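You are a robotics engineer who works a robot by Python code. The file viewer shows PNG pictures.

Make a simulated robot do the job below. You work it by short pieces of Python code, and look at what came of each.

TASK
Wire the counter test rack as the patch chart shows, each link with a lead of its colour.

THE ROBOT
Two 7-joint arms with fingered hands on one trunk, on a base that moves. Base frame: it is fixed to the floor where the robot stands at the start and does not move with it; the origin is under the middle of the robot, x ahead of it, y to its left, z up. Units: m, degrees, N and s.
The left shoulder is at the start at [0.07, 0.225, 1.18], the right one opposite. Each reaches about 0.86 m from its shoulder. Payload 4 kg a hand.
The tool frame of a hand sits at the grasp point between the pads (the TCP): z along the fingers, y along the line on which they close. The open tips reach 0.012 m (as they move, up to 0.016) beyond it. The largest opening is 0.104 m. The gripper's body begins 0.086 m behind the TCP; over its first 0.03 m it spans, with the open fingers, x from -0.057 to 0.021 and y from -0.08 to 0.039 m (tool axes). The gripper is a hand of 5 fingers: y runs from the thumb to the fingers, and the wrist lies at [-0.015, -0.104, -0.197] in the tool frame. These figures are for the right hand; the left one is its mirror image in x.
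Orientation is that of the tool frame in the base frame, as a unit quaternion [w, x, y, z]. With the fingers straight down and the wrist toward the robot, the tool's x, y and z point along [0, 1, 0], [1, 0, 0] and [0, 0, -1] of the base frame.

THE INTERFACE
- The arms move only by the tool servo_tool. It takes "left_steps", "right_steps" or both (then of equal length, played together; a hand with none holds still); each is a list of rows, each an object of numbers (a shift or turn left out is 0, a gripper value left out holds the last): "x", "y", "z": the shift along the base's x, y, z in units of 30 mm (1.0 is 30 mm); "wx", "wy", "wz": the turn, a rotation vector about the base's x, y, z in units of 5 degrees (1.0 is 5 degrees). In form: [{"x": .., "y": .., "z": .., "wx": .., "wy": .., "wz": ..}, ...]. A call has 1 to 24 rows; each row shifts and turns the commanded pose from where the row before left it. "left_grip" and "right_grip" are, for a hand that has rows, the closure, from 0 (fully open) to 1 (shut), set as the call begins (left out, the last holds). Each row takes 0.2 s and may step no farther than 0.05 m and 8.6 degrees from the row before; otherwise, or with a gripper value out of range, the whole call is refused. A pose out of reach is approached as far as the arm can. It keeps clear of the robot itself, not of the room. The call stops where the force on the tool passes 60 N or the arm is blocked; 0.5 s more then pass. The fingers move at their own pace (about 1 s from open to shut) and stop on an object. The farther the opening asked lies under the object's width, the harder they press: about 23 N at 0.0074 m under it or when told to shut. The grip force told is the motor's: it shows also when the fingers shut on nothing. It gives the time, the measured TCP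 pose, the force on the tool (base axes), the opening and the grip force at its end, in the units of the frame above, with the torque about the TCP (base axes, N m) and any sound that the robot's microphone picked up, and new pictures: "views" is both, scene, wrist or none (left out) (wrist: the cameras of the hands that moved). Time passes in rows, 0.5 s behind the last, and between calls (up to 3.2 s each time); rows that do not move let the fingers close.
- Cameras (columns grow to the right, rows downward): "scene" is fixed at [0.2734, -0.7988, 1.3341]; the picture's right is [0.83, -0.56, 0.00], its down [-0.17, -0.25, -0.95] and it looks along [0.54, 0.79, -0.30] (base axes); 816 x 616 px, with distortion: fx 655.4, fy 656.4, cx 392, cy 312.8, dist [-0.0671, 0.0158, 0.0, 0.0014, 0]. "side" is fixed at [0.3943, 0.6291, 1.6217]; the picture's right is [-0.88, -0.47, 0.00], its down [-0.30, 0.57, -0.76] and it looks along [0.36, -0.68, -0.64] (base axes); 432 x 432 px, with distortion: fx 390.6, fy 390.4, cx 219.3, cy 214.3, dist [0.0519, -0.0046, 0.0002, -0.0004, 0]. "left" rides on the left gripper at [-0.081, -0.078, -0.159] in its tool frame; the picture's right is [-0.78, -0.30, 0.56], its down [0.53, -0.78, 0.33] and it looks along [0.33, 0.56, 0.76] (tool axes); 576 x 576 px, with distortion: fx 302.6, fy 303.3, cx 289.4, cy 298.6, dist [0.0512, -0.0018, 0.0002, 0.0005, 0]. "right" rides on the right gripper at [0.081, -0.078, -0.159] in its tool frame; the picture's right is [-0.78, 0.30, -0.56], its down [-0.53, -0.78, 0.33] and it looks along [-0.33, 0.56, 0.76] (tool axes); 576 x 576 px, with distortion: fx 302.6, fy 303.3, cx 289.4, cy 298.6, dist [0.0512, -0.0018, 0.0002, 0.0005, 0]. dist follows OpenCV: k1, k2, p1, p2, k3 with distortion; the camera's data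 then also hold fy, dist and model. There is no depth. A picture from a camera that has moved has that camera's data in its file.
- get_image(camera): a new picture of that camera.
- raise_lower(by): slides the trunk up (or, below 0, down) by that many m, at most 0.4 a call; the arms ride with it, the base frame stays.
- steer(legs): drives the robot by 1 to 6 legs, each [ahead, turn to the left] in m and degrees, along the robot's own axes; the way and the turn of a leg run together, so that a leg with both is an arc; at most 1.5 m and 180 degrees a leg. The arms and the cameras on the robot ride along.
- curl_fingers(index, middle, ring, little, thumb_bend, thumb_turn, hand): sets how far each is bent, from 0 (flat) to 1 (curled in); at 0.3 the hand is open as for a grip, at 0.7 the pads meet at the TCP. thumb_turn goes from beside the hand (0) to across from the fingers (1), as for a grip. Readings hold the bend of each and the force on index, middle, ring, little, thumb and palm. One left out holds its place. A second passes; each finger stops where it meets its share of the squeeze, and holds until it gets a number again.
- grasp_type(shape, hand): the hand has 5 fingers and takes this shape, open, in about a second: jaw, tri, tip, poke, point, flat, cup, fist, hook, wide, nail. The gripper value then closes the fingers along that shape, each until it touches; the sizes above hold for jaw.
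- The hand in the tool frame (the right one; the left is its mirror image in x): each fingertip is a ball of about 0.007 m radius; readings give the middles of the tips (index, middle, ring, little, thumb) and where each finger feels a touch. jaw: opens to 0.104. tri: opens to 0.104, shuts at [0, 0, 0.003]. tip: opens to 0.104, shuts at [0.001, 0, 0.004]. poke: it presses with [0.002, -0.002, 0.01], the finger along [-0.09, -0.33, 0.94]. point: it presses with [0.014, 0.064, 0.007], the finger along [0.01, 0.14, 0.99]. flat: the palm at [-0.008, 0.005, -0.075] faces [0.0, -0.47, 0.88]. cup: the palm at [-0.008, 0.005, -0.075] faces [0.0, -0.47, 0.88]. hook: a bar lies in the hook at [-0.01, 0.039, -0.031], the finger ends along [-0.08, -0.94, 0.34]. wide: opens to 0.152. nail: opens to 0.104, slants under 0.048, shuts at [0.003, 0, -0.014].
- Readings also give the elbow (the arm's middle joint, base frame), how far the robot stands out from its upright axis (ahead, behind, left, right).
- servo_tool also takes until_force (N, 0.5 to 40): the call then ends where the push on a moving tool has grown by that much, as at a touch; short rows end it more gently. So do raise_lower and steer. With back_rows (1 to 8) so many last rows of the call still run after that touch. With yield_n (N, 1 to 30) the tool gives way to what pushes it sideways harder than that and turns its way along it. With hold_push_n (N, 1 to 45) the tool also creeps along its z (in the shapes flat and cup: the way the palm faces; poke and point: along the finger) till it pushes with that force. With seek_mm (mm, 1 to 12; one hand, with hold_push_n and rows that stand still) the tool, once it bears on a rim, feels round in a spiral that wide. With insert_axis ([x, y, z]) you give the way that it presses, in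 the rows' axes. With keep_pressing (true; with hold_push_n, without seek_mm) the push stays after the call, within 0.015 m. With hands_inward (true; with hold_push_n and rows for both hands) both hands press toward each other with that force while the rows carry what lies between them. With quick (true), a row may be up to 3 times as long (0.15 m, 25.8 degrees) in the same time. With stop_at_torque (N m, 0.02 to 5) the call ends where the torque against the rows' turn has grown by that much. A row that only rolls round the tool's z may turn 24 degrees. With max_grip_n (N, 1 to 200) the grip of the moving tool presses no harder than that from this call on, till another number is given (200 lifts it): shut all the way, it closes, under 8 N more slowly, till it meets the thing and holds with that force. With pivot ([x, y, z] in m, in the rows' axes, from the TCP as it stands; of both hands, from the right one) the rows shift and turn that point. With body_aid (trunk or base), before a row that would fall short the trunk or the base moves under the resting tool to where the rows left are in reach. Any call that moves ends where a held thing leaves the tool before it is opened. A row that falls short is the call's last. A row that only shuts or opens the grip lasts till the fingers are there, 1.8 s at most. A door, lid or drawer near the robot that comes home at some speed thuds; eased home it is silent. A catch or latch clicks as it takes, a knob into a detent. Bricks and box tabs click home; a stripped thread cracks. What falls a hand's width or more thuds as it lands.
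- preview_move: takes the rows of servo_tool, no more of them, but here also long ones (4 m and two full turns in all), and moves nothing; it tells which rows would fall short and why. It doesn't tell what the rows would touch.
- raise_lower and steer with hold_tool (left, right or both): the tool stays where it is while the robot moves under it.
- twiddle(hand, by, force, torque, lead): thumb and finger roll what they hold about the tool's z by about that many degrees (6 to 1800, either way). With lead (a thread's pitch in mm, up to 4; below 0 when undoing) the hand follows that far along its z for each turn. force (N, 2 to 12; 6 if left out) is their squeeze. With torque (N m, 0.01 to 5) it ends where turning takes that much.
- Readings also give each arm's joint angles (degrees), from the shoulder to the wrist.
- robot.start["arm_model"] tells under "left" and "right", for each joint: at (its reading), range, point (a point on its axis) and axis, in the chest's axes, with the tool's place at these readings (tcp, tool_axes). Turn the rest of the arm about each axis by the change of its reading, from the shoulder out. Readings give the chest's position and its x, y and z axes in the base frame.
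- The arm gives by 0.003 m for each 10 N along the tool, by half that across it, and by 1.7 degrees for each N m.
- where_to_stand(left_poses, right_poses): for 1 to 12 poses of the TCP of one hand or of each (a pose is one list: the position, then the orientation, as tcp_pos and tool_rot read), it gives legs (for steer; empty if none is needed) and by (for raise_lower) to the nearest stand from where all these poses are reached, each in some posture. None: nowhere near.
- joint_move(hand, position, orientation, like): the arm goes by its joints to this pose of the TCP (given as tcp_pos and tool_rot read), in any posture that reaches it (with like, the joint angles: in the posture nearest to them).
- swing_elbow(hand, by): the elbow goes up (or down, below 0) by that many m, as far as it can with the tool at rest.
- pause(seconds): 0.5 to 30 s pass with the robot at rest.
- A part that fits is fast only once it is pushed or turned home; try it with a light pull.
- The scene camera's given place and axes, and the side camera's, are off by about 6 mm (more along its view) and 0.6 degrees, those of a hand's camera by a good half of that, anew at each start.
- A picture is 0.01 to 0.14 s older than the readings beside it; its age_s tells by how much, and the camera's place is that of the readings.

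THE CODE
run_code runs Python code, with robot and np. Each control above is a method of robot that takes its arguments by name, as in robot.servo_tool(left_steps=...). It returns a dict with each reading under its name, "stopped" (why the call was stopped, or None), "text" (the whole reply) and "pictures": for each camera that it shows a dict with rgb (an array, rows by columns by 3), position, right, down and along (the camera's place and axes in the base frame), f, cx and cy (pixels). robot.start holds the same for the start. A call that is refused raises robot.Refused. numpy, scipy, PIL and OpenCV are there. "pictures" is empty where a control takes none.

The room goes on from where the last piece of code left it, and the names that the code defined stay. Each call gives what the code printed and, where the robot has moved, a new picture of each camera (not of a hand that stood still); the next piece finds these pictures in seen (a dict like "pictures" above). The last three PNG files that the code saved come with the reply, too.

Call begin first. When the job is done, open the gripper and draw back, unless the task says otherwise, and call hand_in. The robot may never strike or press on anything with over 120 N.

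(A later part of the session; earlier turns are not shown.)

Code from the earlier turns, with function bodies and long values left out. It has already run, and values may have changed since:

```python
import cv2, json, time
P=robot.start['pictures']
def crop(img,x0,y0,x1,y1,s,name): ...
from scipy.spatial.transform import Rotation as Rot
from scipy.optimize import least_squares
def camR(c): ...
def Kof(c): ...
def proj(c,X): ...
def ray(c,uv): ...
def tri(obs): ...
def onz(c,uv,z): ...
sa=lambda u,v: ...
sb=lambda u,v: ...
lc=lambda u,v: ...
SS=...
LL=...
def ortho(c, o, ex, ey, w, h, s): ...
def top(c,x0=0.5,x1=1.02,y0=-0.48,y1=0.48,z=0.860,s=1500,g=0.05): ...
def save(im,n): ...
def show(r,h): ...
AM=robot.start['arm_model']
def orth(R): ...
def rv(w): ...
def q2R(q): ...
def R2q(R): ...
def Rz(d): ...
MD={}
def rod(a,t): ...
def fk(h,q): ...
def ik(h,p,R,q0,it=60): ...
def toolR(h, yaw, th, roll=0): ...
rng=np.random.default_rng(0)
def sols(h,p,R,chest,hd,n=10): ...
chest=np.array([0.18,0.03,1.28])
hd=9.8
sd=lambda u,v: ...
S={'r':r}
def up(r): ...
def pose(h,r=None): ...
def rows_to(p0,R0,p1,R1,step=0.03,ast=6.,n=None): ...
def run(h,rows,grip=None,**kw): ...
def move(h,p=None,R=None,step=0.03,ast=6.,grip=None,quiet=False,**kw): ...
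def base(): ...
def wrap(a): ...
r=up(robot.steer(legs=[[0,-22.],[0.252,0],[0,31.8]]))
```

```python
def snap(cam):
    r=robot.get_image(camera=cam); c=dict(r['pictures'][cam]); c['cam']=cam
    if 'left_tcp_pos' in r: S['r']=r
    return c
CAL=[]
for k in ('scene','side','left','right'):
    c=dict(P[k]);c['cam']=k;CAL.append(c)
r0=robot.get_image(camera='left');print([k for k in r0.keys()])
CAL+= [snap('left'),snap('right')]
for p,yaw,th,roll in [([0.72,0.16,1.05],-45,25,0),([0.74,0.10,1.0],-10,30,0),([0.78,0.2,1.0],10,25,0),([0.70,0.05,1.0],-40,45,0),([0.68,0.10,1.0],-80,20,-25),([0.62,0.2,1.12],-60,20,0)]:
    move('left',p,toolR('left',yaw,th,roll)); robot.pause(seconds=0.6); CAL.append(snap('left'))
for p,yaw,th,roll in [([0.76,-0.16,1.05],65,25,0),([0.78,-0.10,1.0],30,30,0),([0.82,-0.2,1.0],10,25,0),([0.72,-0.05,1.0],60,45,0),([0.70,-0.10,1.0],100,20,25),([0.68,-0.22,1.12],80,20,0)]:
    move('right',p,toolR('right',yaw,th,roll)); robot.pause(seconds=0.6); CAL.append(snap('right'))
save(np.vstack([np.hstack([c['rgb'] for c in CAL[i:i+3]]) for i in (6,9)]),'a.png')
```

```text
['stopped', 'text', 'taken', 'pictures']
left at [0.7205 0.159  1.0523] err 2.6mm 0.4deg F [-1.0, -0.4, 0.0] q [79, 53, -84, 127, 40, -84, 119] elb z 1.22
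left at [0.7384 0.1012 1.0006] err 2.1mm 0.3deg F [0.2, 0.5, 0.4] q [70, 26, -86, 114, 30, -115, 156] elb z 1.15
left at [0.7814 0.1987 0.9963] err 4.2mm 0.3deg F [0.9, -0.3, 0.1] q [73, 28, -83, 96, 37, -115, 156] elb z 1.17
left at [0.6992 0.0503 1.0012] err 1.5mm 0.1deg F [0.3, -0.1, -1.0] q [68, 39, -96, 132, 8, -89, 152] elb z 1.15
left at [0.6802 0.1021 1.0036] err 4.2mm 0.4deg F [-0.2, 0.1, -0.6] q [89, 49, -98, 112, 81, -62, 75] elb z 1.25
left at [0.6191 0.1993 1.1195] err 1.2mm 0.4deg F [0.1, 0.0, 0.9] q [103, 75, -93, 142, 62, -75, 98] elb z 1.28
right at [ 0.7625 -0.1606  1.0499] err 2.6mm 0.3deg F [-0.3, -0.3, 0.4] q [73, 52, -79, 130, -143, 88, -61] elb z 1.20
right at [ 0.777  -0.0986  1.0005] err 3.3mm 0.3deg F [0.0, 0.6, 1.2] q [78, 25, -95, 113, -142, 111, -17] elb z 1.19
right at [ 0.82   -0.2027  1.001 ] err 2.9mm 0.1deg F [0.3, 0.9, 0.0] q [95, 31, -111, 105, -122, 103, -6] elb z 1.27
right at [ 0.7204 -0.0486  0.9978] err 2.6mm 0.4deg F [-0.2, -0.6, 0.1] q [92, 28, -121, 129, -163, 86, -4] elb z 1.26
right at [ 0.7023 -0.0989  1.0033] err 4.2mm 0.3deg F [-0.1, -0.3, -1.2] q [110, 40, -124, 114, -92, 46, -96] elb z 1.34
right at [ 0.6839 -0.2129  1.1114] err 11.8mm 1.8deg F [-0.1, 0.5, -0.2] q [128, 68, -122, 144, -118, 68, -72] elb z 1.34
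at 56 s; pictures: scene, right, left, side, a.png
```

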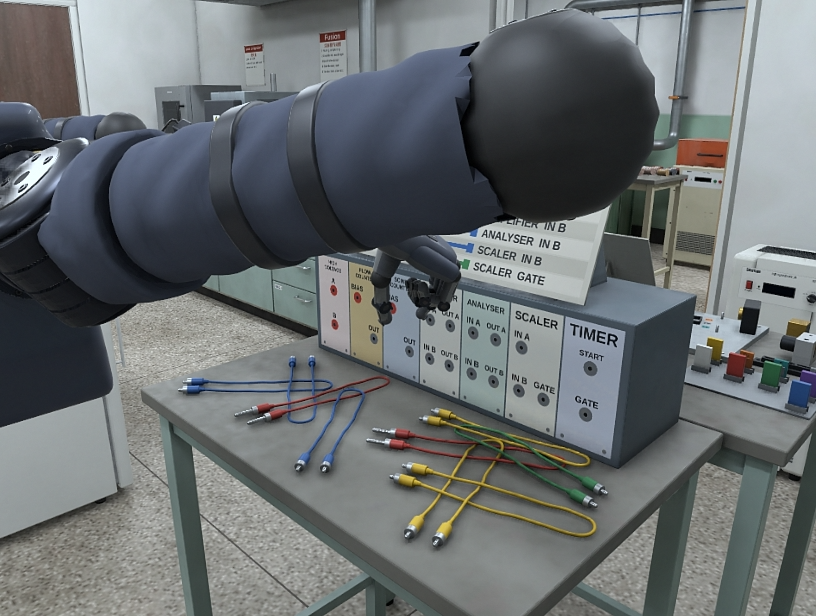

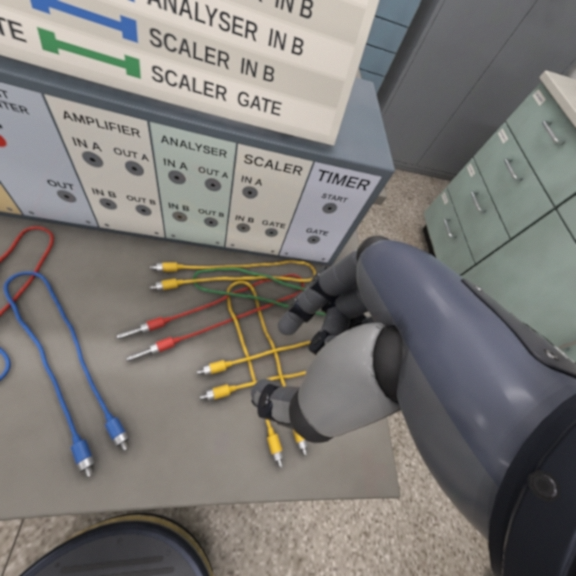

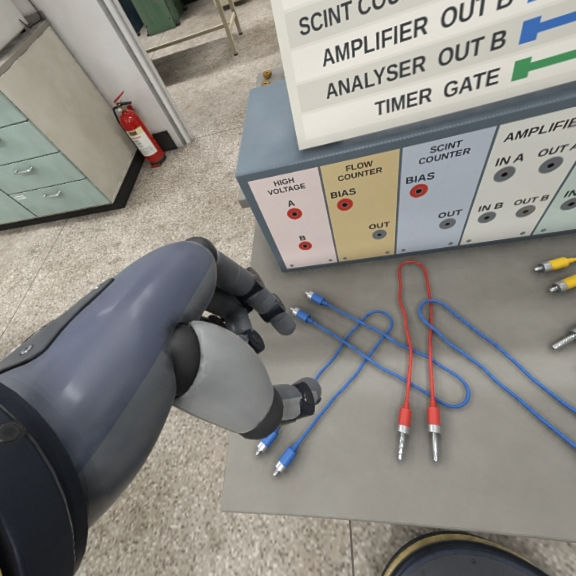

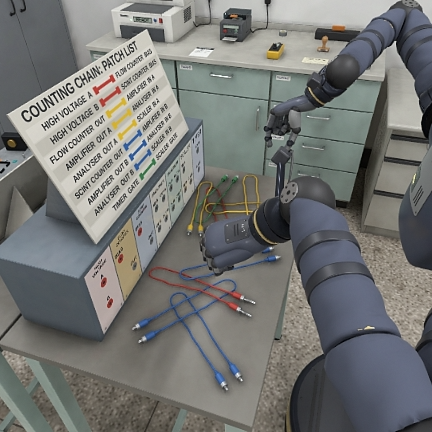

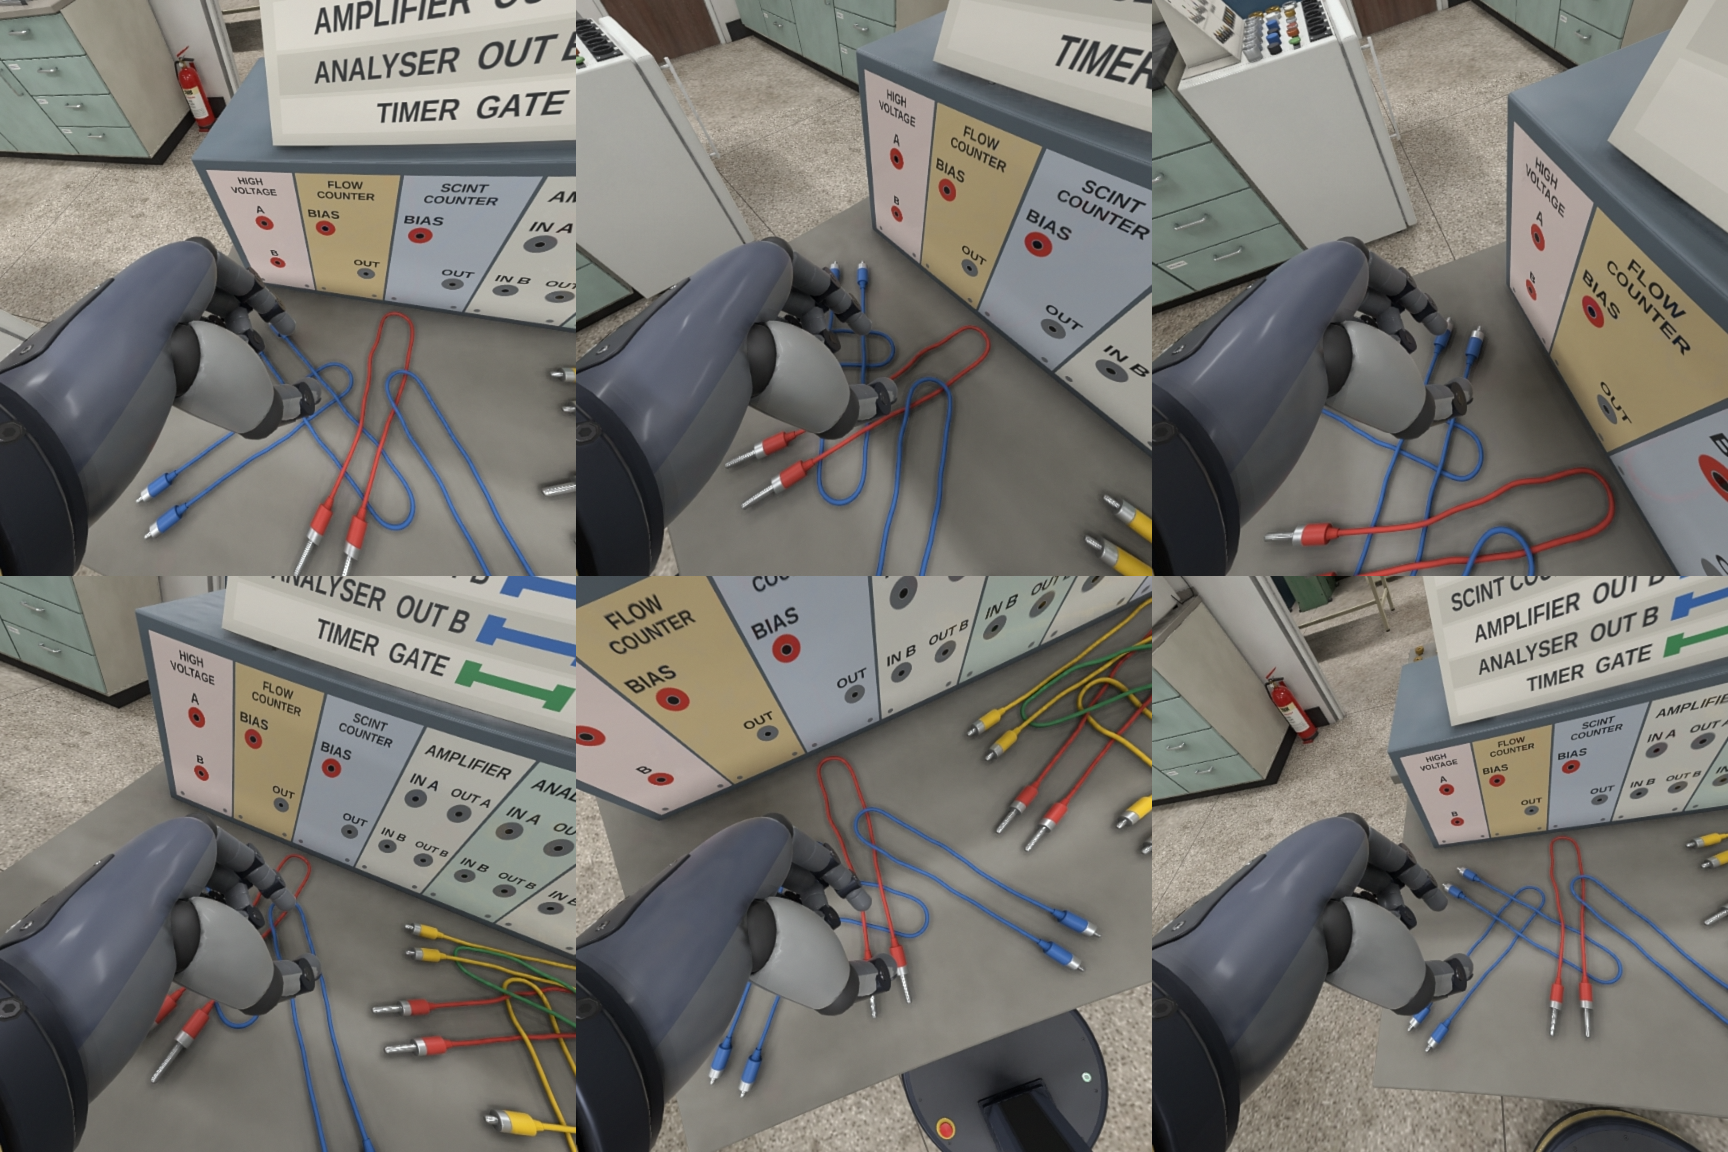

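```python
names=list(SS)
SK={k:tri([(P['scene'],sa(*SS[k])),(P['left'],lc(*LL[k]))])[0] for k in LL}
PA=np.radians(9.8); NN=np.array([np.cos(PA),np.sin(PA),0]); VV=np.array([-np.sin(PA),np.cos(PA),0]); UP=np.array([0,0,1.])
SK['HVA']=SK['FB']+VV*0.069; SK['HVB']=SK['HVA']-UP*0.0705
COR={k:np.zeros(6) for k in ('scene','side','left','right')}
def corr(c,x=None,extra=None):
    x=COR[c['cam']] if x is None else x
    R=camR(c); d=dict(c); d['position']=c['position']+R.T@x[:3]; R2=rv(x[3:])@R
    if extra is not None:
        d['position']=d['position']+extra[:3]; R2=R2@rv(extra[3:]).T
    d['right'],d['down'],d['along']=R2; return d
def sock_t(s=3000,rad=0.0098):
    n=int(0.0125*s); yy,xx=np.mgrid[-n:n+1,-n:n+1]/s; rr=np.hypot(xx,yy)
    t=np.where(rr<0.0025,0.1,np.where(rr<rad,0.45,1.0)).astype(np.float32)
    return cv2.GaussianBlur(t,(0,0),2.5)
TT=sock_t()
def det_sock(c,X,win=0.012,s=3000):
    uv=proj(c,X)[0];H,W=c['rgb'].shape[:2]
    Y=camR(c)@(X-c['position'])
    if Y[2]<0.03 or not(12<uv[0]<W-12 and 12<uv[1]<H-12): return None
    w=win+0.0125
    im=ortho(c,X+VV*w+UP*w,-VV,-UP,2*w,2*w,s)
    g=im[...,1].astype(np.float32)
    m=cv2.matchTemplate(g,TT,cv2.TM_CCOEFF_NORMED);j,i=np.unravel_index(m.argmax(),m.shape)
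    if not(0<i<m.shape[1]-1 and 0<j<m.shape[0]-1): return None
    sub=lambda a,b,c:0.5*(a-c)/(a-2*b+c)
    u=i+sub(*m[j,i-1:i+2])+TT.shape[1]//2; v=j+sub(*m[j-1:j+2,i])+TT.shape[0]//2
    Xd=X+VV*w+UP*w-VV*u/s-UP*v/s
    return proj(c,Xd)[0],float(m.max()),Xd
def collect(cs,thr=0.8):
    O=[]
    for i,c in enumerate(cs):
        cc=corr(c)
        for k in names:
            d=det_sock(cc,SK[k])
            if d and d[1]>thr: O.append((i,k,d[0]))
    return O
OBS=collect(CAL)
from collections import Counter
print(Counter((i,CAL[i]['cam']) for i,_,_ in OBS))
def BA(cs,O):
    cams=['scene','side','left','right'];nk=len(names);ni=len(cs)
    x0=np.r_[np.concatenate([COR[k] for k in cams]),np.concatenate([SK[k] for k in names]),np.zeros(6*ni)]
    byi={}
    for i,k,uv in O: byi.setdefault(i,[]).append((names.index(k),uv))
    def f(x,pix=False):
        C=x[:24].reshape(4,6);X=x[24:24+3*nk].reshape(nk,3);E=x[24+3*nk:].reshape(ni,6);res=[]
        for i,l in byi.items():
            cc=corr(cs[i],C[cams.index(cs[i]['cam'])],E[i]); res.append(((proj(cc,X[[a for a,_ in l]])-np.array([b for _,b in l]))/0.25).ravel())
        if pix: return np.concatenate(res)*0.25
        res.append((C/np.array([[.008]*3+[.012]*3]*2+[[.004]*3+[.007]*3]*2)).ravel())
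        sg=np.array([[1e-5]*6 if c['cam'] in('scene','side') else [.001]*3+[.002]*3 for c in cs])
        res.append((E/sg).ravel()); return np.concatenate(res)
    s=least_squares(f,x0,loss='soft_l1',x_scale=1e-3,max_nfev=30);x=s.x
    print('rms px',np.sqrt((f(x,True)**2).mean()))
    for j,k in enumerate(cams): COR[k]=x[6*j:6*j+6].copy(); print(k,COR[k][:3]*1e3,np.degrees(COR[k][3:]))
    for j,k in enumerate(names): SK[k]=x[24+3*j:27+3*j].copy()
    E=x[24+3*nk:].reshape(ni,6); return E
E=BA(CAL,OBS); OBS=collect(CAL); E=BA(CAL,OBS)
for i,e in enumerate(E): print(i,CAL[i]['cam'],np.round(e[:3]*1e3,1),np.round(np.degrees(e[3:]),2))
A=np.array([SK[k] for k in names]); c0=A.mean(0); u_,s_,vt=np.linalg.svd(A-c0); print('normal',vt[2],np.degrees(np.arctan(vt[2][1]/vt[2][0])))
for k in names: print(k,SK[k],'n %.1f v %.1f'%((SK[k]-c0)@NN*1e3,(SK[k]-c0)@VV*1e3))
```

```text
Counter({(0, 'scene'): 19, (2, 'left'): 17, (3, 'right'): 16, (15, 'right'): 16, (5, 'right'): 14, (9, 'left'): 14, (17, 'right'): 14, (12, 'right'): 13, (13, 'right'): 12, (16, 'right'): 11, (4, 'left'): 10, (11, 'left'): 10, (10, 'left'): 9, (6, 'left'): 8, (7, 'left'): 7, (14, 'right'): 6, (8, 'left'): 3})
rms px 0.04093107130669449
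scene [-2.6071 -7.1441 -1.1131] [ 0.2981  0.1118 -0.0793]
side [ 0.  0. -0.] [-0. -0. -0.]
left [-0.2766  1.8029  3.243 ] [-0.399  -0.2354 -0.1028]
right [1.5698 0.4534 6.1359] [ 0.1064 -0.4031 -0.0538]
rms px 0.04100005904040855
scene [-2.4144 -7.2205 -1.0401] [ 0.303   0.1204 -0.0852]
side [-0.  0. -0.] [-0. -0.  0.]
left [-0.2862  1.8     3.2838] [-0.3969 -0.241  -0.1036]
right [1.5709 0.4482 6.1585] [ 0.1059 -0.4032 -0.0538]
0 scene [-0.  0.  0.] [-0.  0.  0.]
1 side [ 0.  0. -0.] [ 0. -0.  0.]
2 left [-0.3  0.4  0.3] [ 0.02 -0.02  0.03]
3 right [-0.2 -0.5 -0. ] [-0.05  0.01  0.01]
4 left [ 0.   0.  -0.1] [-0.04 -0.01  0.05]
5 right [-0.1  0.3  0.1] [ 0.03 -0.02 -0.02]
6 left [ 0.2 -0.3  0.3] [-0.05 -0.04  0.01]
7 left [ 0.4  0.7 -0.2] [ 0.05 -0.01 -0.  ]
8 left [-0.5 -0.2  0.2] [ 0.01  0.04 -0.03]
9 left [-0.4  0.2 -0.1] [ 0.04  0.04 -0.03]
10 left [-0.4 -0.4 -0.2] [-0.04  0.02 -0.01]
11 left [ 0.3 -0.1 -0.3] [ 0.01  0.   -0.01]
12 right [ 0.5  0.8 -0.4] [ 0.01 -0.01  0.04]
13 right [ 0.5 -0.5  0.3] [-0.05 -0.02 -0.03]
14 right [-0.3  0.3 -0.2] [ 0.08  0.   -0.04]
15 right [-0.1  0.  -0.3] [-0.02  0.07  0.02]
16 right [ 0.3 -0.5  0.3] [ 0.03 -0.03 -0.01]
17 right [0.1 0.1 0.1] [-0.01 -0.01  0.02]
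normal [ 0.9847  0.1742 -0.    ] 10.029994686018354
HVA [0.8642 0.279  0.995 ] n -1.2 v 294.1
HVB [0.8643 0.2791 0.9251] n -1.1 v 294.2
FB [0.8764 0.2101 0.995 ] n -0.9 v 224.1
FO [0.8842 0.1669 0.925 ] n -0.6 v 180.2
SB [0.8925 0.1195 0.9951] n -0.5 v 132.1
SO [0.9001 0.0763 0.9252] n -0.4 v 88.2
AIA [0.9084 0.0289 0.9952] n -0.3 v 40.1
AOA [ 0.9162 -0.0142  0.9951] n 0.1 v -3.7
AIB [0.9084 0.0289 0.9253] n -0.2 v 40.1
AOB [ 0.9161 -0.0142  0.9252] n -0.0 v -3.7
NIA [ 0.9244 -0.0616  0.9952] n 0.2 v -51.8
NOA [ 0.9322 -0.1048  0.9951] n 0.4 v -95.7
NIB [ 0.9244 -0.0616  0.9254] n 0.1 v -51.8
NOB [ 0.9321 -0.1048  0.9253] n 0.4 v -95.7
CIA [ 0.9405 -0.1521  0.9952] n 0.6 v -143.8
CIB [ 0.9405 -0.1522  0.9253] n 0.6 v -143.8
CG [ 0.9482 -0.1953  0.9254] n 0.8 v -187.7
TS [ 0.9604 -0.2643  0.9952] n 1.1 v -257.7
TG [ 0.9603 -0.2643  0.9254] n 1.0 v -257.7
at 56 s; pictures: none, as the robot has not moved
```

```python
PA=np.radians(10.03); NN=np.array([np.cos(PA),np.sin(PA),0]); VV=np.array([-np.sin(PA),np.cos(PA),0]); PAD=10.03
def look(cam):
    return corr(snap(cam))
def virt(c,X,a,w=0.10,hh=0.05,s=7000,grid=True):
    # view on the plane through X that holds a and faces the camera
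    a=np.array(a,float);a/=np.linalg.norm(a);d=X-c['position'];d/=np.linalg.norm(d)
    e=np.cross(d,a);e/=np.linalg.norm(e)
    im=ortho(c,X-a*w/2-e*hh/2,a,e,w,hh,s)
    if grid:
        H,W=im.shape[:2]
        for k in range(-int(w*100),int(w*100)+1):
            u=int(round(w/2*s+k*0.005*s)); cv2.line(im,(u,H-1),(u,H-(14 if k%2==0 else 7)),(255,255,0),1)
            if k%2==0: cv2.putText(im,str(k*5),(u-10,H-17),0,0.4,(255,255,0),1)
        for k in range(-int(hh*100),int(hh*100)+1):
            v=int(round(hh/2*s+k*0.005*s)); cv2.line(im,(0,v),(14 if k%2==0 else 7,v),(255,255,0),1)
        cv2.drawMarker(im,(int(w/2*s),int(hh/2*s)),(0,255,255),0,9,1)
    return im
def dirv(yaw,pit=0): 
    y,p=np.radians([yaw,pit]);return np.array([np.cos(y)*np.cos(p),np.sin(y)*np.cos(p),np.sin(p)])
CC=[corr(c) for c in CAL]
X=np.array([0.617,-0.062,0.866]);Xr=np.array([0.638,0.098,0.866])
save(np.hstack([np.vstack([virt(CC[i],X,dirv(-131)) for i in (10,17,16,0)]),np.vstack([virt(CC[i],Xr,dirv(180)) for i in (7,11,4,0)])]),'a.png')
```

```text
at 56 s; pictures: a.png
```

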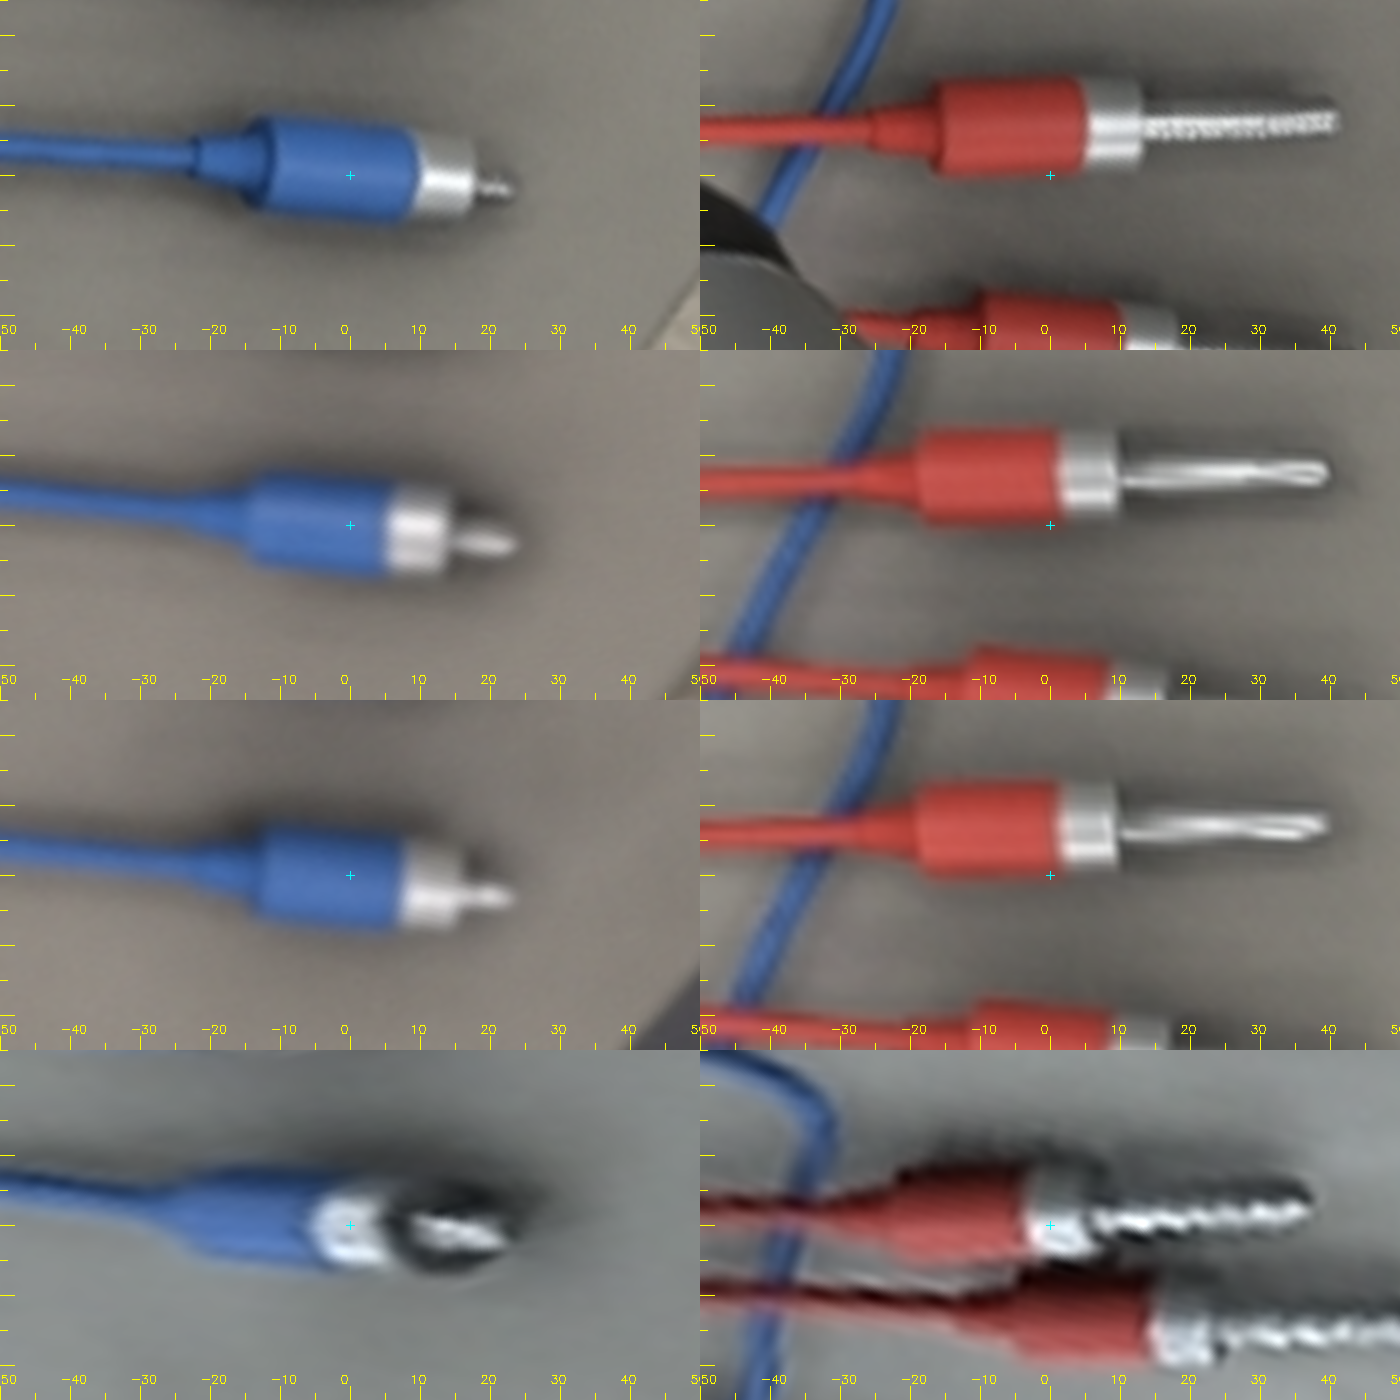

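```python
def chroma(img,col):
    f=img.astype(np.float32);R,G,B=f[...,0],f[...,1],f[...,2];s=R+G+B+40
    if col=='blue': return np.clip(((B-R)/s-0.03)/0.20,0,1)
    if col=='red': return np.clip(((R-np.maximum(G,B))/s-0.06)/0.22,0,1)*(G<0.62*R+10)
    if col=='yellow': return np.clip(((np.minimum(R,G*1.2)-B)/s-0.08)/0.20,0,1)
    if col=='green': return np.clip(((G-R)/s-0.02)/0.15,0,1)
ANG=np.linspace(0,2*np.pi,24,endpoint=False)
def parts(col):
    pin=(0.018,0.048,0.003,0.003,0) if col=='red' else (0.018,0.028,0.0022,0.0022,0)
    return [(-0.030,-0.020,0.002,0.002,1),(-0.020,-0.010,0.0028,0.0042,1),(-0.010,0.010,0.007,0.007,1),(0.010,0.018,0.0066,0.0066,0),pin]
def hulls(c,X,a,col):
    e1=np.cross(a,UP+[0.01,0,0]);e1/=np.linalg.norm(e1);e2=np.cross(a,e1);ring=np.outer(np.cos(ANG),e1)+np.outer(np.sin(ANG),e2);out=[]
    for s0,s1,r0,r1,v in parts(col):
        uv=proj(c,np.vstack([X+a*s0+ring*r0,X+a*s1+ring*r1]))
        out.append((cv2.convexHull(uv.astype(np.float32))[:,0],v,abs((c['position']-X)@a-(s0+s1)/2)))
    return sorted(out,key=lambda t:-t[2])
def sdpoly(h,U,V):
    h=h.astype(float);e=np.roll(h,-1,0)-h;L=np.hypot(*e.T);k=L>1e-4;h,e,L=h[k],e[k],L[k];n=np.c_[e[:,1],-e[:,0]]/L[:,None]
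    if ((h.mean(0)-h[0])@n[0])>0:n=-n
    return (U[:,None]*n[:,0]+V[:,None]*n[:,1]-(h*n).sum(1)).max(1)
def render(c,X,a,col,U,V,sig):
    im=np.zeros(len(U))
    for h,v,_ in hulls(c,X,a,col):
        al=1/(1+np.exp(np.clip(sdpoly(h,U,V)/sig,-30,30))); im=im*(1-al)+v*al
    return im
def fitplug(cs,X,yaw,col,z=None,pit=0,freepit=False,iters=2):
    x=np.r_[np.array(X,float)*1e3,yaw,pit]
    for it in range(iters):
        D=[];X0=x[:3]/1e3;a0=dirv(x[3],x[4])
        for c in cs:
            H,W=c['rgb'].shape[:2];uv=proj(c,[X0-a0*0.017,X0+a0*0.016]);sc=c['f']/np.linalg.norm(X0-c['position'])
            if uv.min()<8 or uv[:,0].max()>W-8 or uv[:,1].max()>H-8: continue
            m=np.zeros((H,W),np.uint8);cv2.line(m,tuple(int(round(t)) for t in uv[0]),tuple(int(round(t)) for t in uv[1]),1,int((0.030 if it==0 else 0.023)*sc+1))
            V,U=np.nonzero(m);D.append((c,U.astype(float),V.astype(float),chroma(c['rgb'],col)[V,U]))
        def f(y):
            r=[render(c,y[:3]/1e3,dirv(y[3],y[4]),col,U,V,1.0 if it==0 else 0.45)-t for c,U,V,t in D]
            r.append([0 if z is None else (y[2]-z*1e3)*3,0 if freepit else (y[4]-pit)*3]);return np.concatenate(r)
        s=least_squares(f,x,diff_step=None,jac=lambda y:np.array([(f(y+d)-f(y-d))/0.2 for d in np.eye(5)*0.1]).T,loss='soft_l1',f_scale=0.3,max_nfev=20);x=s.x
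    return x[:3]/1e3,float(x[3]),float(x[4]),float(np.sqrt((s.fun**2).mean()))
def overlay(c,X,a,col,half=0.05,out=350,extra=None):
    sc=c['f']/np.linalg.norm(X-c['position']);uv=proj(c,X+a*0.008)[0];k=out/(2*half*sc)
    M=np.array([[k,0,out/2-k*uv[0]],[0,k,out/2-k*uv[1]]]);im=cv2.warpAffine(np.ascontiguousarray(c['rgb']),M,(out,out),flags=cv2.INTER_CUBIC)
    for h,v,_ in hulls(c,X,a,col):
        cv2.polylines(im,[np.round((h*k+M[:,2])*16).astype(np.int32)],True,(0,255,255) if v==0 else (255,0,255),1,cv2.LINE_AA,4)
    for Y in (extra if extra is not None else []):
        cv2.drawMarker(im,tuple(np.round(proj(c,Y)[0]*k+M[:,2]).astype(int).tolist()),(0,255,0),0,9,1)
    return im
PL={'B1a':((0.619,-0.061),-133,'blue',(10,17,5,0,15)),'B1b':((0.649,-0.084),-133,'blue',(10,17,5,0,15)),
'R1a':((0.645,0.098),180,'red',(4,11,0,2)),'R1b':((0.637,0.132),180,'red',(4,11,0,2)),
'B2a':((0.805,0.265),62,'blue',(4,11,0,2)),'B2b':((0.772,0.283),62,'blue',(4,11,0,2)),
'B3a':((0.568,0.272),150,'blue',(6,10,0,2)),'B3b':((0.585,0.300),150,'blue',(6,10,0,2)),
'Ga':((0.870,-0.330),-90,'green',(0,3)),'Gb':((0.906,-0.317),-90,'green',(0,3)),
'Y1a':((0.713,-0.183),120,'yellow',(5,17,0,2)),'Y1b':((0.745,-0.168),120,'yellow',(5,17,0,2)),
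'Y2a':((0.667,-0.262),-150,'yellow',(5,3,0)),'Y2b':((0.688,-0.293),-150,'yellow',(5,3,0)),
'Y3a':((0.848,-0.065),120,'yellow',(5,17,0,2)),'Y3b':((0.878,-0.055),110,'yellow',(5,17,0,2)),
'R2a':((0.758,-0.093),130,'red',(5,17,0,2)),'R2b':((0.783,-0.070),130,'red',(5,17,0,2))}
PP={};ims=[];t0=time.time()
for k,(xy,yaw,col,ids) in PL.items():
    X,yw,pt,e=fitplug([CC[i] for i in ids],[*xy,0.866],yaw,col,freepit=True);PP[k]=(X,yw,col);print(k,X,'%.1f %.1f %.2f'%(yw,pt,e),'from panel %.3f'%((SK['AOB']-X)@NN))
    ims.append(overlay(CC[ids[0]],X,dirv(yw,pt),col,out=230))
save(np.vstack([np.hstack(ims[i:i+6]) for i in (0,6,12)]),'a.png');print(time.time()-t0)
```

```text
B1a [ 0.6199 -0.0598  0.8664] -136.1 2.2 0.08 from panel 0.300
B1b [ 0.6466 -0.0818  0.8667] -132.2 1.7 0.08 from panel 0.277
R1a [0.6455 0.0913 0.8681] 181.1 4.8 0.20 from panel 0.248
R1b [0.6387 0.1231 0.8676] 174.7 3.6 0.14 from panel 0.249
B2a [0.8    0.258  0.8665] 61.2 -7.1 0.10 from panel 0.067
B2b [0.7678 0.2771 0.8666] 61.1 -5.8 0.09 from panel 0.095
B3a [0.5688 0.2616 0.8678] 150.6 4.2 0.17 from panel 0.294
B3b [0.5852 0.2927 0.865 ] 148.4 -2.9 0.21 from panel 0.272
Ga [ 0.869  -0.338   0.8664] -83.8 1.3 0.12 from panel 0.103
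Gb [ 0.9017 -0.3257  0.8679] -64.5 -17.1 0.15 from panel 0.068
Y1a [ 0.7092 -0.1867  0.8687] 116.6 -1.2 0.11 from panel 0.234
Y1b [ 0.7394 -0.1733  0.8685] 118.9 -1.3 0.12 from panel 0.202
Y2a [ 0.6624 -0.2677  0.8675] -150.3 7.0 0.12 from panel 0.294
Y2b [ 0.6818 -0.2973  0.8675] -151.8 1.3 0.13 from panel 0.280
Y3a [ 0.8439 -0.0729  0.8686] 115.3 -4.9 0.19 from panel 0.081
Y3b [ 0.8726 -0.0621  0.867 ] 113.3 3.0 0.20 from panel 0.051
R2a [ 0.7534 -0.0982  0.8686] 129.5 4.1 0.14 from panel 0.175
R2b [ 0.7787 -0.0762  0.8672] 129.8 2.4 0.15 from panel 0.146
60.70640730857849
at 56 s; pictures: a.png
```

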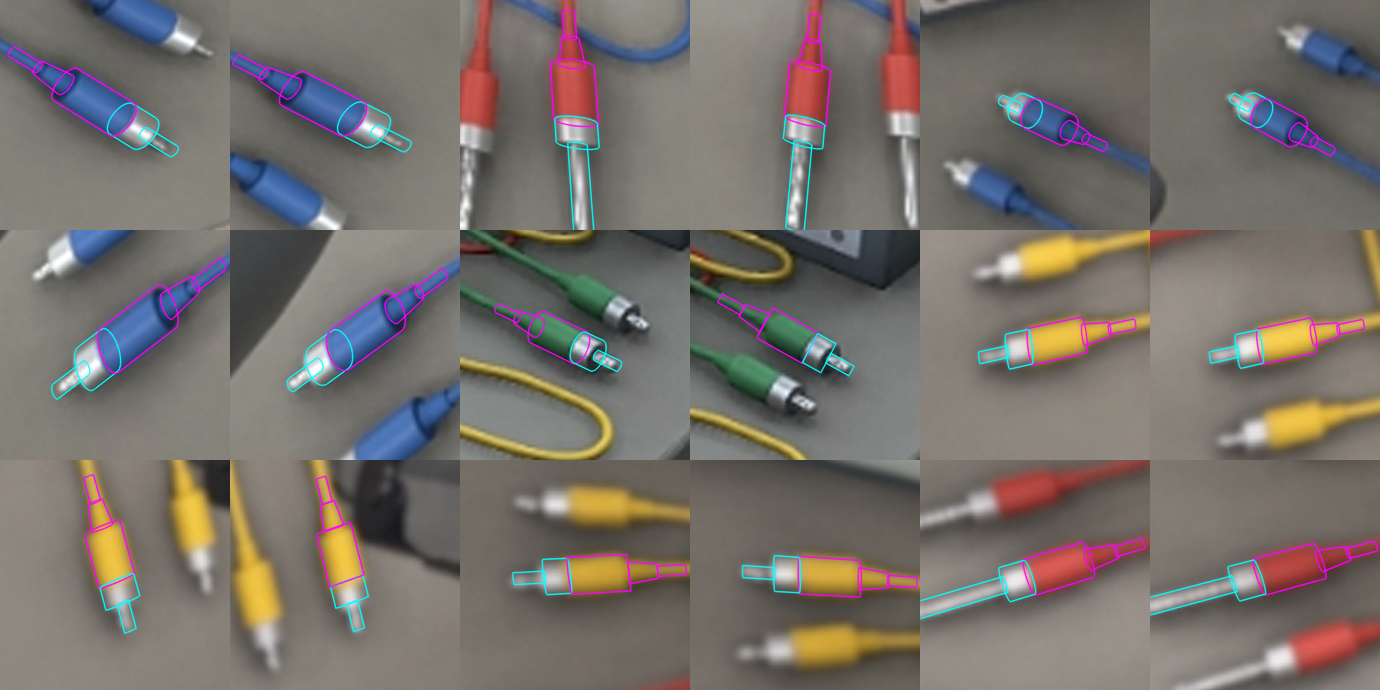

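```python
PC=np.array([0,0,0.004]); ZP=0.867
def wrist(h,p,R): return p+R@np.array([-0.015*(1 if h=='right' else -1),-0.104,-0.197])
def shoulder(h,b,z=1.25): return np.r_[b[:2],z]+Rz(b[2])@np.array([0.07,0.225*(1 if h=='left' else -1),0])
def standxy(d,v): return (SK['AOB']-NN*d+VV*v)[:2]
b=base();print('now d,v',(SK['AOB'][:2]-b[:2])@NN[:2],(b[:2]-SK['AOB'][:2])@VV[:2])
def reach(h,b,items,th=25):
    out=[]
    for k in items:
        if k in SK: p=SK[k]-NN*0.018;R=toolR(h,PAD,th)
        else: p=PP[k][0];R=toolR(h,PP[k][1],th)
        out.append('%s %.2f'%(k,np.linalg.norm(wrist(h,p,R)-shoulder(h,b))))
    return ' '.join(out)
it=['B2a','B3b','R1a','Y3b','R2a','HVB','FB','FO','SO','AIB','NIB','CIB']
for d,v,hd in [(0.69,0.04,10),(0.69,0.04,35),(0.68,0.2,10),(0.68,0.2,25),(0.68,0.3,10),(0.68,0.3,25),(0.66,0.35,15)]:
    print(d,v,hd,reach('right',np.r_[standxy(d,v),hd],it))
it=['B1a','R1a','Ga','Y2a','HVB','FO','AIB','NIB','CIB','TG']
for d,v,hd in [(0.69,0.04,10),(0.69,0.04,-15),(0.68,-0.2,10),(0.68,-0.3,-5),(0.68,-0.4,-5)]:
    print(d,v,hd,reach('left',np.r_[standxy(d,v),hd],it))
```

```text
now d,v 0.6877774321370527 0.03861268330807299
0.69 0.04 10 B2a 0.65 B3b 0.58 R1a 0.54 Y3b 0.53 R2a 0.45 HVB 0.79 FB 0.73 FO 0.71 SO 0.65 AIB 0.62 NIB 0.58 CIB 0.55
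0.69 0.04 35 B2a 0.56 B3b 0.49 R1a 0.45 Y3b 0.45 R2a 0.38 HVB 0.70 FB 0.63 FO 0.61 SO 0.55 AIB 0.53 NIB 0.48 CIB 0.45
0.68 0.2 10 B2a 0.55 B3b 0.47 R1a 0.49 Y3b 0.54 R2a 0.47 HVB 0.67 FB 0.62 FO 0.61 SO 0.56 AIB 0.55 NIB 0.52 CIB 0.52
0.68 0.2 25 B2a 0.49 B3b 0.42 R1a 0.44 Y3b 0.50 R2a 0.44 HVB 0.61 FB 0.56 FO 0.55 SO 0.50 AIB 0.49 NIB 0.47 CIB 0.47
0.68 0.3 10 B2a 0.50 B3b 0.43 R1a 0.49 Y3b 0.57 R2a 0.52 HVB 0.61 FB 0.56 FO 0.56 SO 0.53 AIB 0.52 NIB 0.52 CIB 0.53
0.68 0.3 25 B2a 0.44 B3b 0.37 R1a 0.44 Y3b 0.54 R2a 0.49 HVB 0.55 FB 0.50 FO 0.50 SO 0.47 AIB 0.47 NIB 0.47 CIB 0.48
0.66 0.35 15 B2a 0.44 B3b 0.38 R1a 0.46 Y3b 0.57 R2a 0.52 HVB 0.55 FB 0.50 FO 0.51 SO 0.49 AIB 0.48 NIB 0.49 CIB 0.51
0.69 0.04 10 B1a 0.42 R1a 0.53 Ga 0.67 Y2a 0.55 HVB 0.53 FO 0.56 AIB 0.62 NIB 0.67 CIB 0.73 TG 0.82
0.69 0.04 -15 B1a 0.34 R1a 0.45 Ga 0.58 Y2a 0.46 HVB 0.44 FO 0.46 AIB 0.52 NIB 0.58 CIB 0.64 TG 0.72
0.68 -0.2 10 B1a 0.41 R1a 0.56 Ga 0.52 Y2a 0.44 HVB 0.54 FO 0.52 AIB 0.52 NIB 0.55 CIB 0.58 TG 0.64
0.68 -0.3 -5 B1a 0.43 R1a 0.58 Ga 0.43 Y2a 0.38 HVB 0.55 FO 0.50 AIB 0.47 NIB 0.47 CIB 0.49 TG 0.53
0.68 -0.4 -5 B1a 0.49 R1a 0.64 Ga 0.41 Y2a 0.40 HVB 0.61 FO 0.54 AIB 0.49 NIB 0.47 CIB 0.47 TG 0.49
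at 56 s; pictures: none, as the robot has not moved
```

```python
print('white console corner',onz(CC[0],(131,487),0),onz(CC[0],(0,540),0))
def goto(d,v,hd):
    b=base();t=standxy(d,v);dl=t-b[:2];L=np.linalg.norm(dl);a=np.degrees(np.arctan2(dl[1],dl[0]))
    legs=[]
    if L>0.015:
        t1=wrap(a-b[2]);sg=1
        if abs(t1)>100: t1=wrap(t1+180);sg=-1
        legs+=[[0,float(t1)],[float(sg*L),0]];cur=b[2]+t1
    else: cur=b[2]
    legs.append([0,float(wrap(hd-cur))]);legs=[l for l in legs if abs(l[0])>0.005 or abs(l[1])>0.5]
    up(robot.steer(legs=legs));b=base();print('stand d %.3f v %.3f hd %.1f'%((SK['AOB'][:2]-b[:2])@NN[:2],(b[:2]-SK['AOB'][:2])@VV[:2],b[2]))
up(robot.pause(seconds=0.5));print(S['r']['stands out'])
goto(0.685,0.30,20)
print(S['r']['text'])
```

```text
white console corner [0.6361 1.4643 0.    ] [0.1905 1.3764 0.    ]
[0.481, 0.27, 0.603, 0.592]
stand d 0.692 v 0.301 hd 22.5
time_s: 66.2
left_tcp_pos: [0.5022, 0.5316, 1.1182]
left_tool_rot: [0.156, 0.4, 0.9, -0.072]
left_force: [0.4, 0.3, -0.9]
left_torque: [0.02, 0.0, 0.02]
left_finger_gap: 0.0321
left_finger_force: 0.1
left_shape: tip
left_bend: [0.58, 0.93, 0.95, 0.96, 0.58, 1.0]
left_finger forces: [0.0, 0.0, 0.1, 0.1, 0.0, 0.1]
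left_fingertips: [[0.0003, 0.023, 0.0039], [0.0093, -0.0025, -0.0476], [0.0252, -0.0068, -0.0551], [0.036, -0.0077, -0.0621], [-0.0002, -0.0228, 0.0036]]
left_joint angles: [102.2, 75.4, -92.7, 142.3, 61.9, -74.8, 97.7]
left_elbow: [0.1353, 0.725, 1.2817]
right_tcp_pos: [0.651, 0.1406, 1.1117]
right_tool_rot: [-0.134, 0.677, 0.716, 0.107]
right_force: [0.0, 0.5, -0.2]
right_torque: [0.03, 0.01, -0.02]
right_finger_gap: 0.0316
right_finger_force: 0.0
right_shape: tip
right_bend: [0.58, 0.93, 0.95, 0.96, 0.59, 1.0]
right_finger forces: [0.0, 0.0, 0.0, 0.0, 0.0, 0.1]
right_fingertips: [[-0.0002, 0.0233, 0.0041], [-0.0084, -0.0041, -0.0466], [-0.0257, -0.0072, -0.0551], [-0.036, -0.0077, -0.0615], [-0.0002, -0.0237, 0.0032]]
right_joint angles: [127.8, 68.0, -121.6, 143.7, -117.6, 67.9, -72.4]
right_elbow: [0.5544, -0.2529, 1.3348]
trunk travel left (down, up): [-0.753, 0.187]
robot x, y, heading: [0.1818, 0.1616, 22.5]
stands out: [0.48, 0.27, 0.603, 0.592]
chest position: [0.1846, 0.1626, 1.2584]
chest axes: [[0.925, 0.38, -0.0001], [-0.38, 0.925, -0.0002], [0.0, 0.0002, 1.0]]
at 66 s; pictures: scene, right, left, side
```

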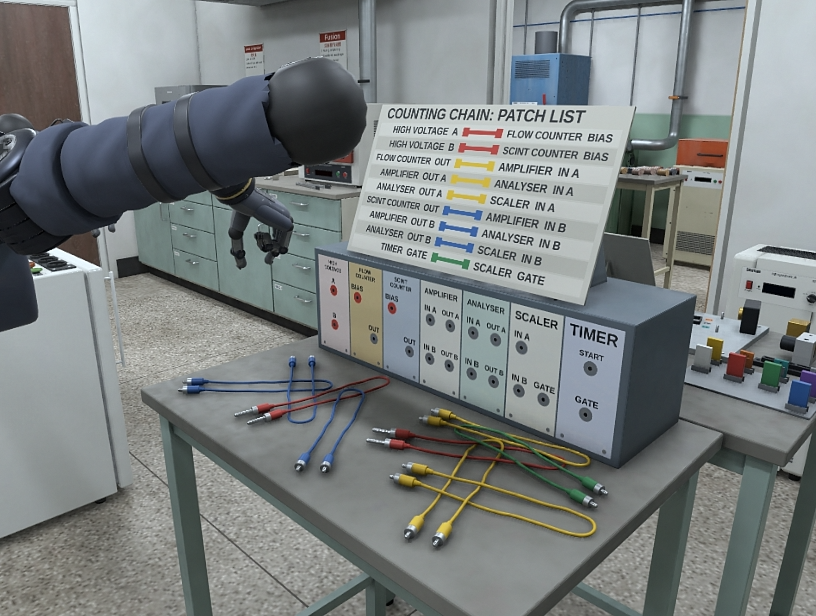

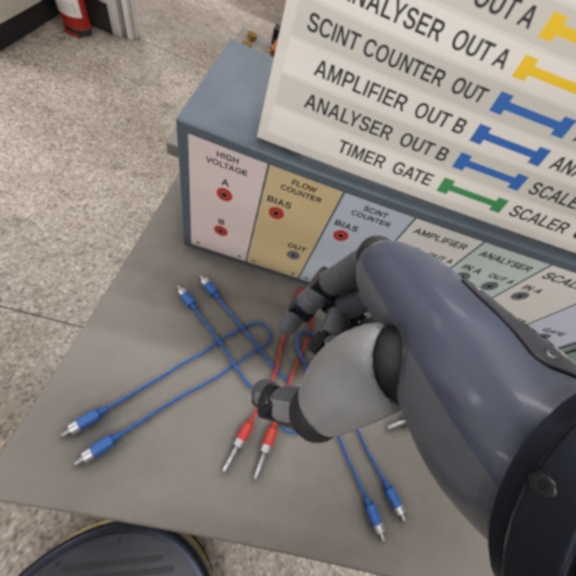

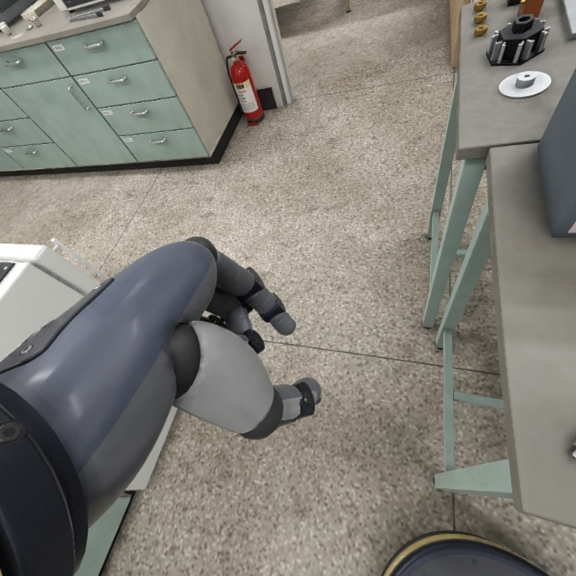

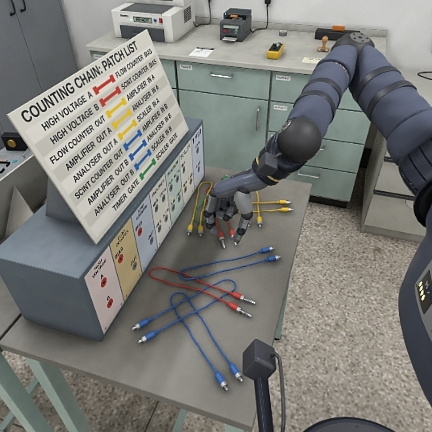

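```python
def fine(h,p,R,tol=0.0008,n=3,**kw):
    for i in range(n):
        p0,R0=pose(h)
        if np.linalg.norm(p0-p)<tol and np.degrees(Rot.from_matrix(R0@R.T).magnitude())<0.6: break
        move(h,p,R,quiet=True,**kw)
    p0,R0=pose(h);return p0-p
def tcp_for(X,R): return np.array(X)-R@PC
def st(h):
    r=S['r'];print(h,'p',r[h+'_tcp_pos'],'F',r[h+'_force'],'T',r[h+'_torque'],'gap',r[h+'_finger_gap'],'gF',r[h+'_finger_force'],'ff',r[h+'_finger forces'],'tips',r[h+'_fingertips'][0],r[h+'_fingertips'][4])
X,yw,col=PP['B2a'];R=toolR('right',yw,25)
move('right',tcp_for(X+[-0.03,0,0.12],R),R,grip=0.78)
move('right',tcp_for(X+[0,0,0.035],R),R)
print(fine('right',tcp_for(X+[0,0,0.035],R),R)*1e3);st('right')
c=look('right');cs=look('scene')
X2,yw2,_,e=fitplug([c,cs,CC[11]],X,yw,col,z=ZP,iters=1);print(X2,yw2,e)
p,Rr=pose('right');tips=[p+Rr@np.array(S['r']['right_fingertips'][i]) for i in (0,4)]
save(np.hstack([overlay(x,X2,dirv(yw2),col,half=0.07,out=500,extra=tips) for x in (c,cs)]),'a.png')
```

```text
right at [0.7692 0.2578 0.9893] err 1.5mm 0.1deg F [-0.4, -0.7, -0.4] q [100, 32, -119, 111, -135, 78, -28] elb z 1.30
right at [0.8023 0.2591 0.9062] err 4.2mm 0.3deg F [0.7, 0.5, -0.3] q [90, 28, -123, 98, -143, 69, -26] elb z 1.25
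[ 0.476  -0.022  -0.2079]
right p [0.7997, 0.2565, 0.9049] F [-0.4, -0.9, 0.2] T [0.01, 0.01, 0.01] gap 0.0235 gF 0.2 ff [0.0, 0.0, 0.0, 0.0, 0.0, 0.1] tips [-0.0006, 0.0173, 0.0028] [0.0003, -0.019, 0.0034]
[0.8028 0.2593 0.863 ] 63.332177025380666 0.3468976300531913
at 70 s; pictures: scene, right, side, a.png
```

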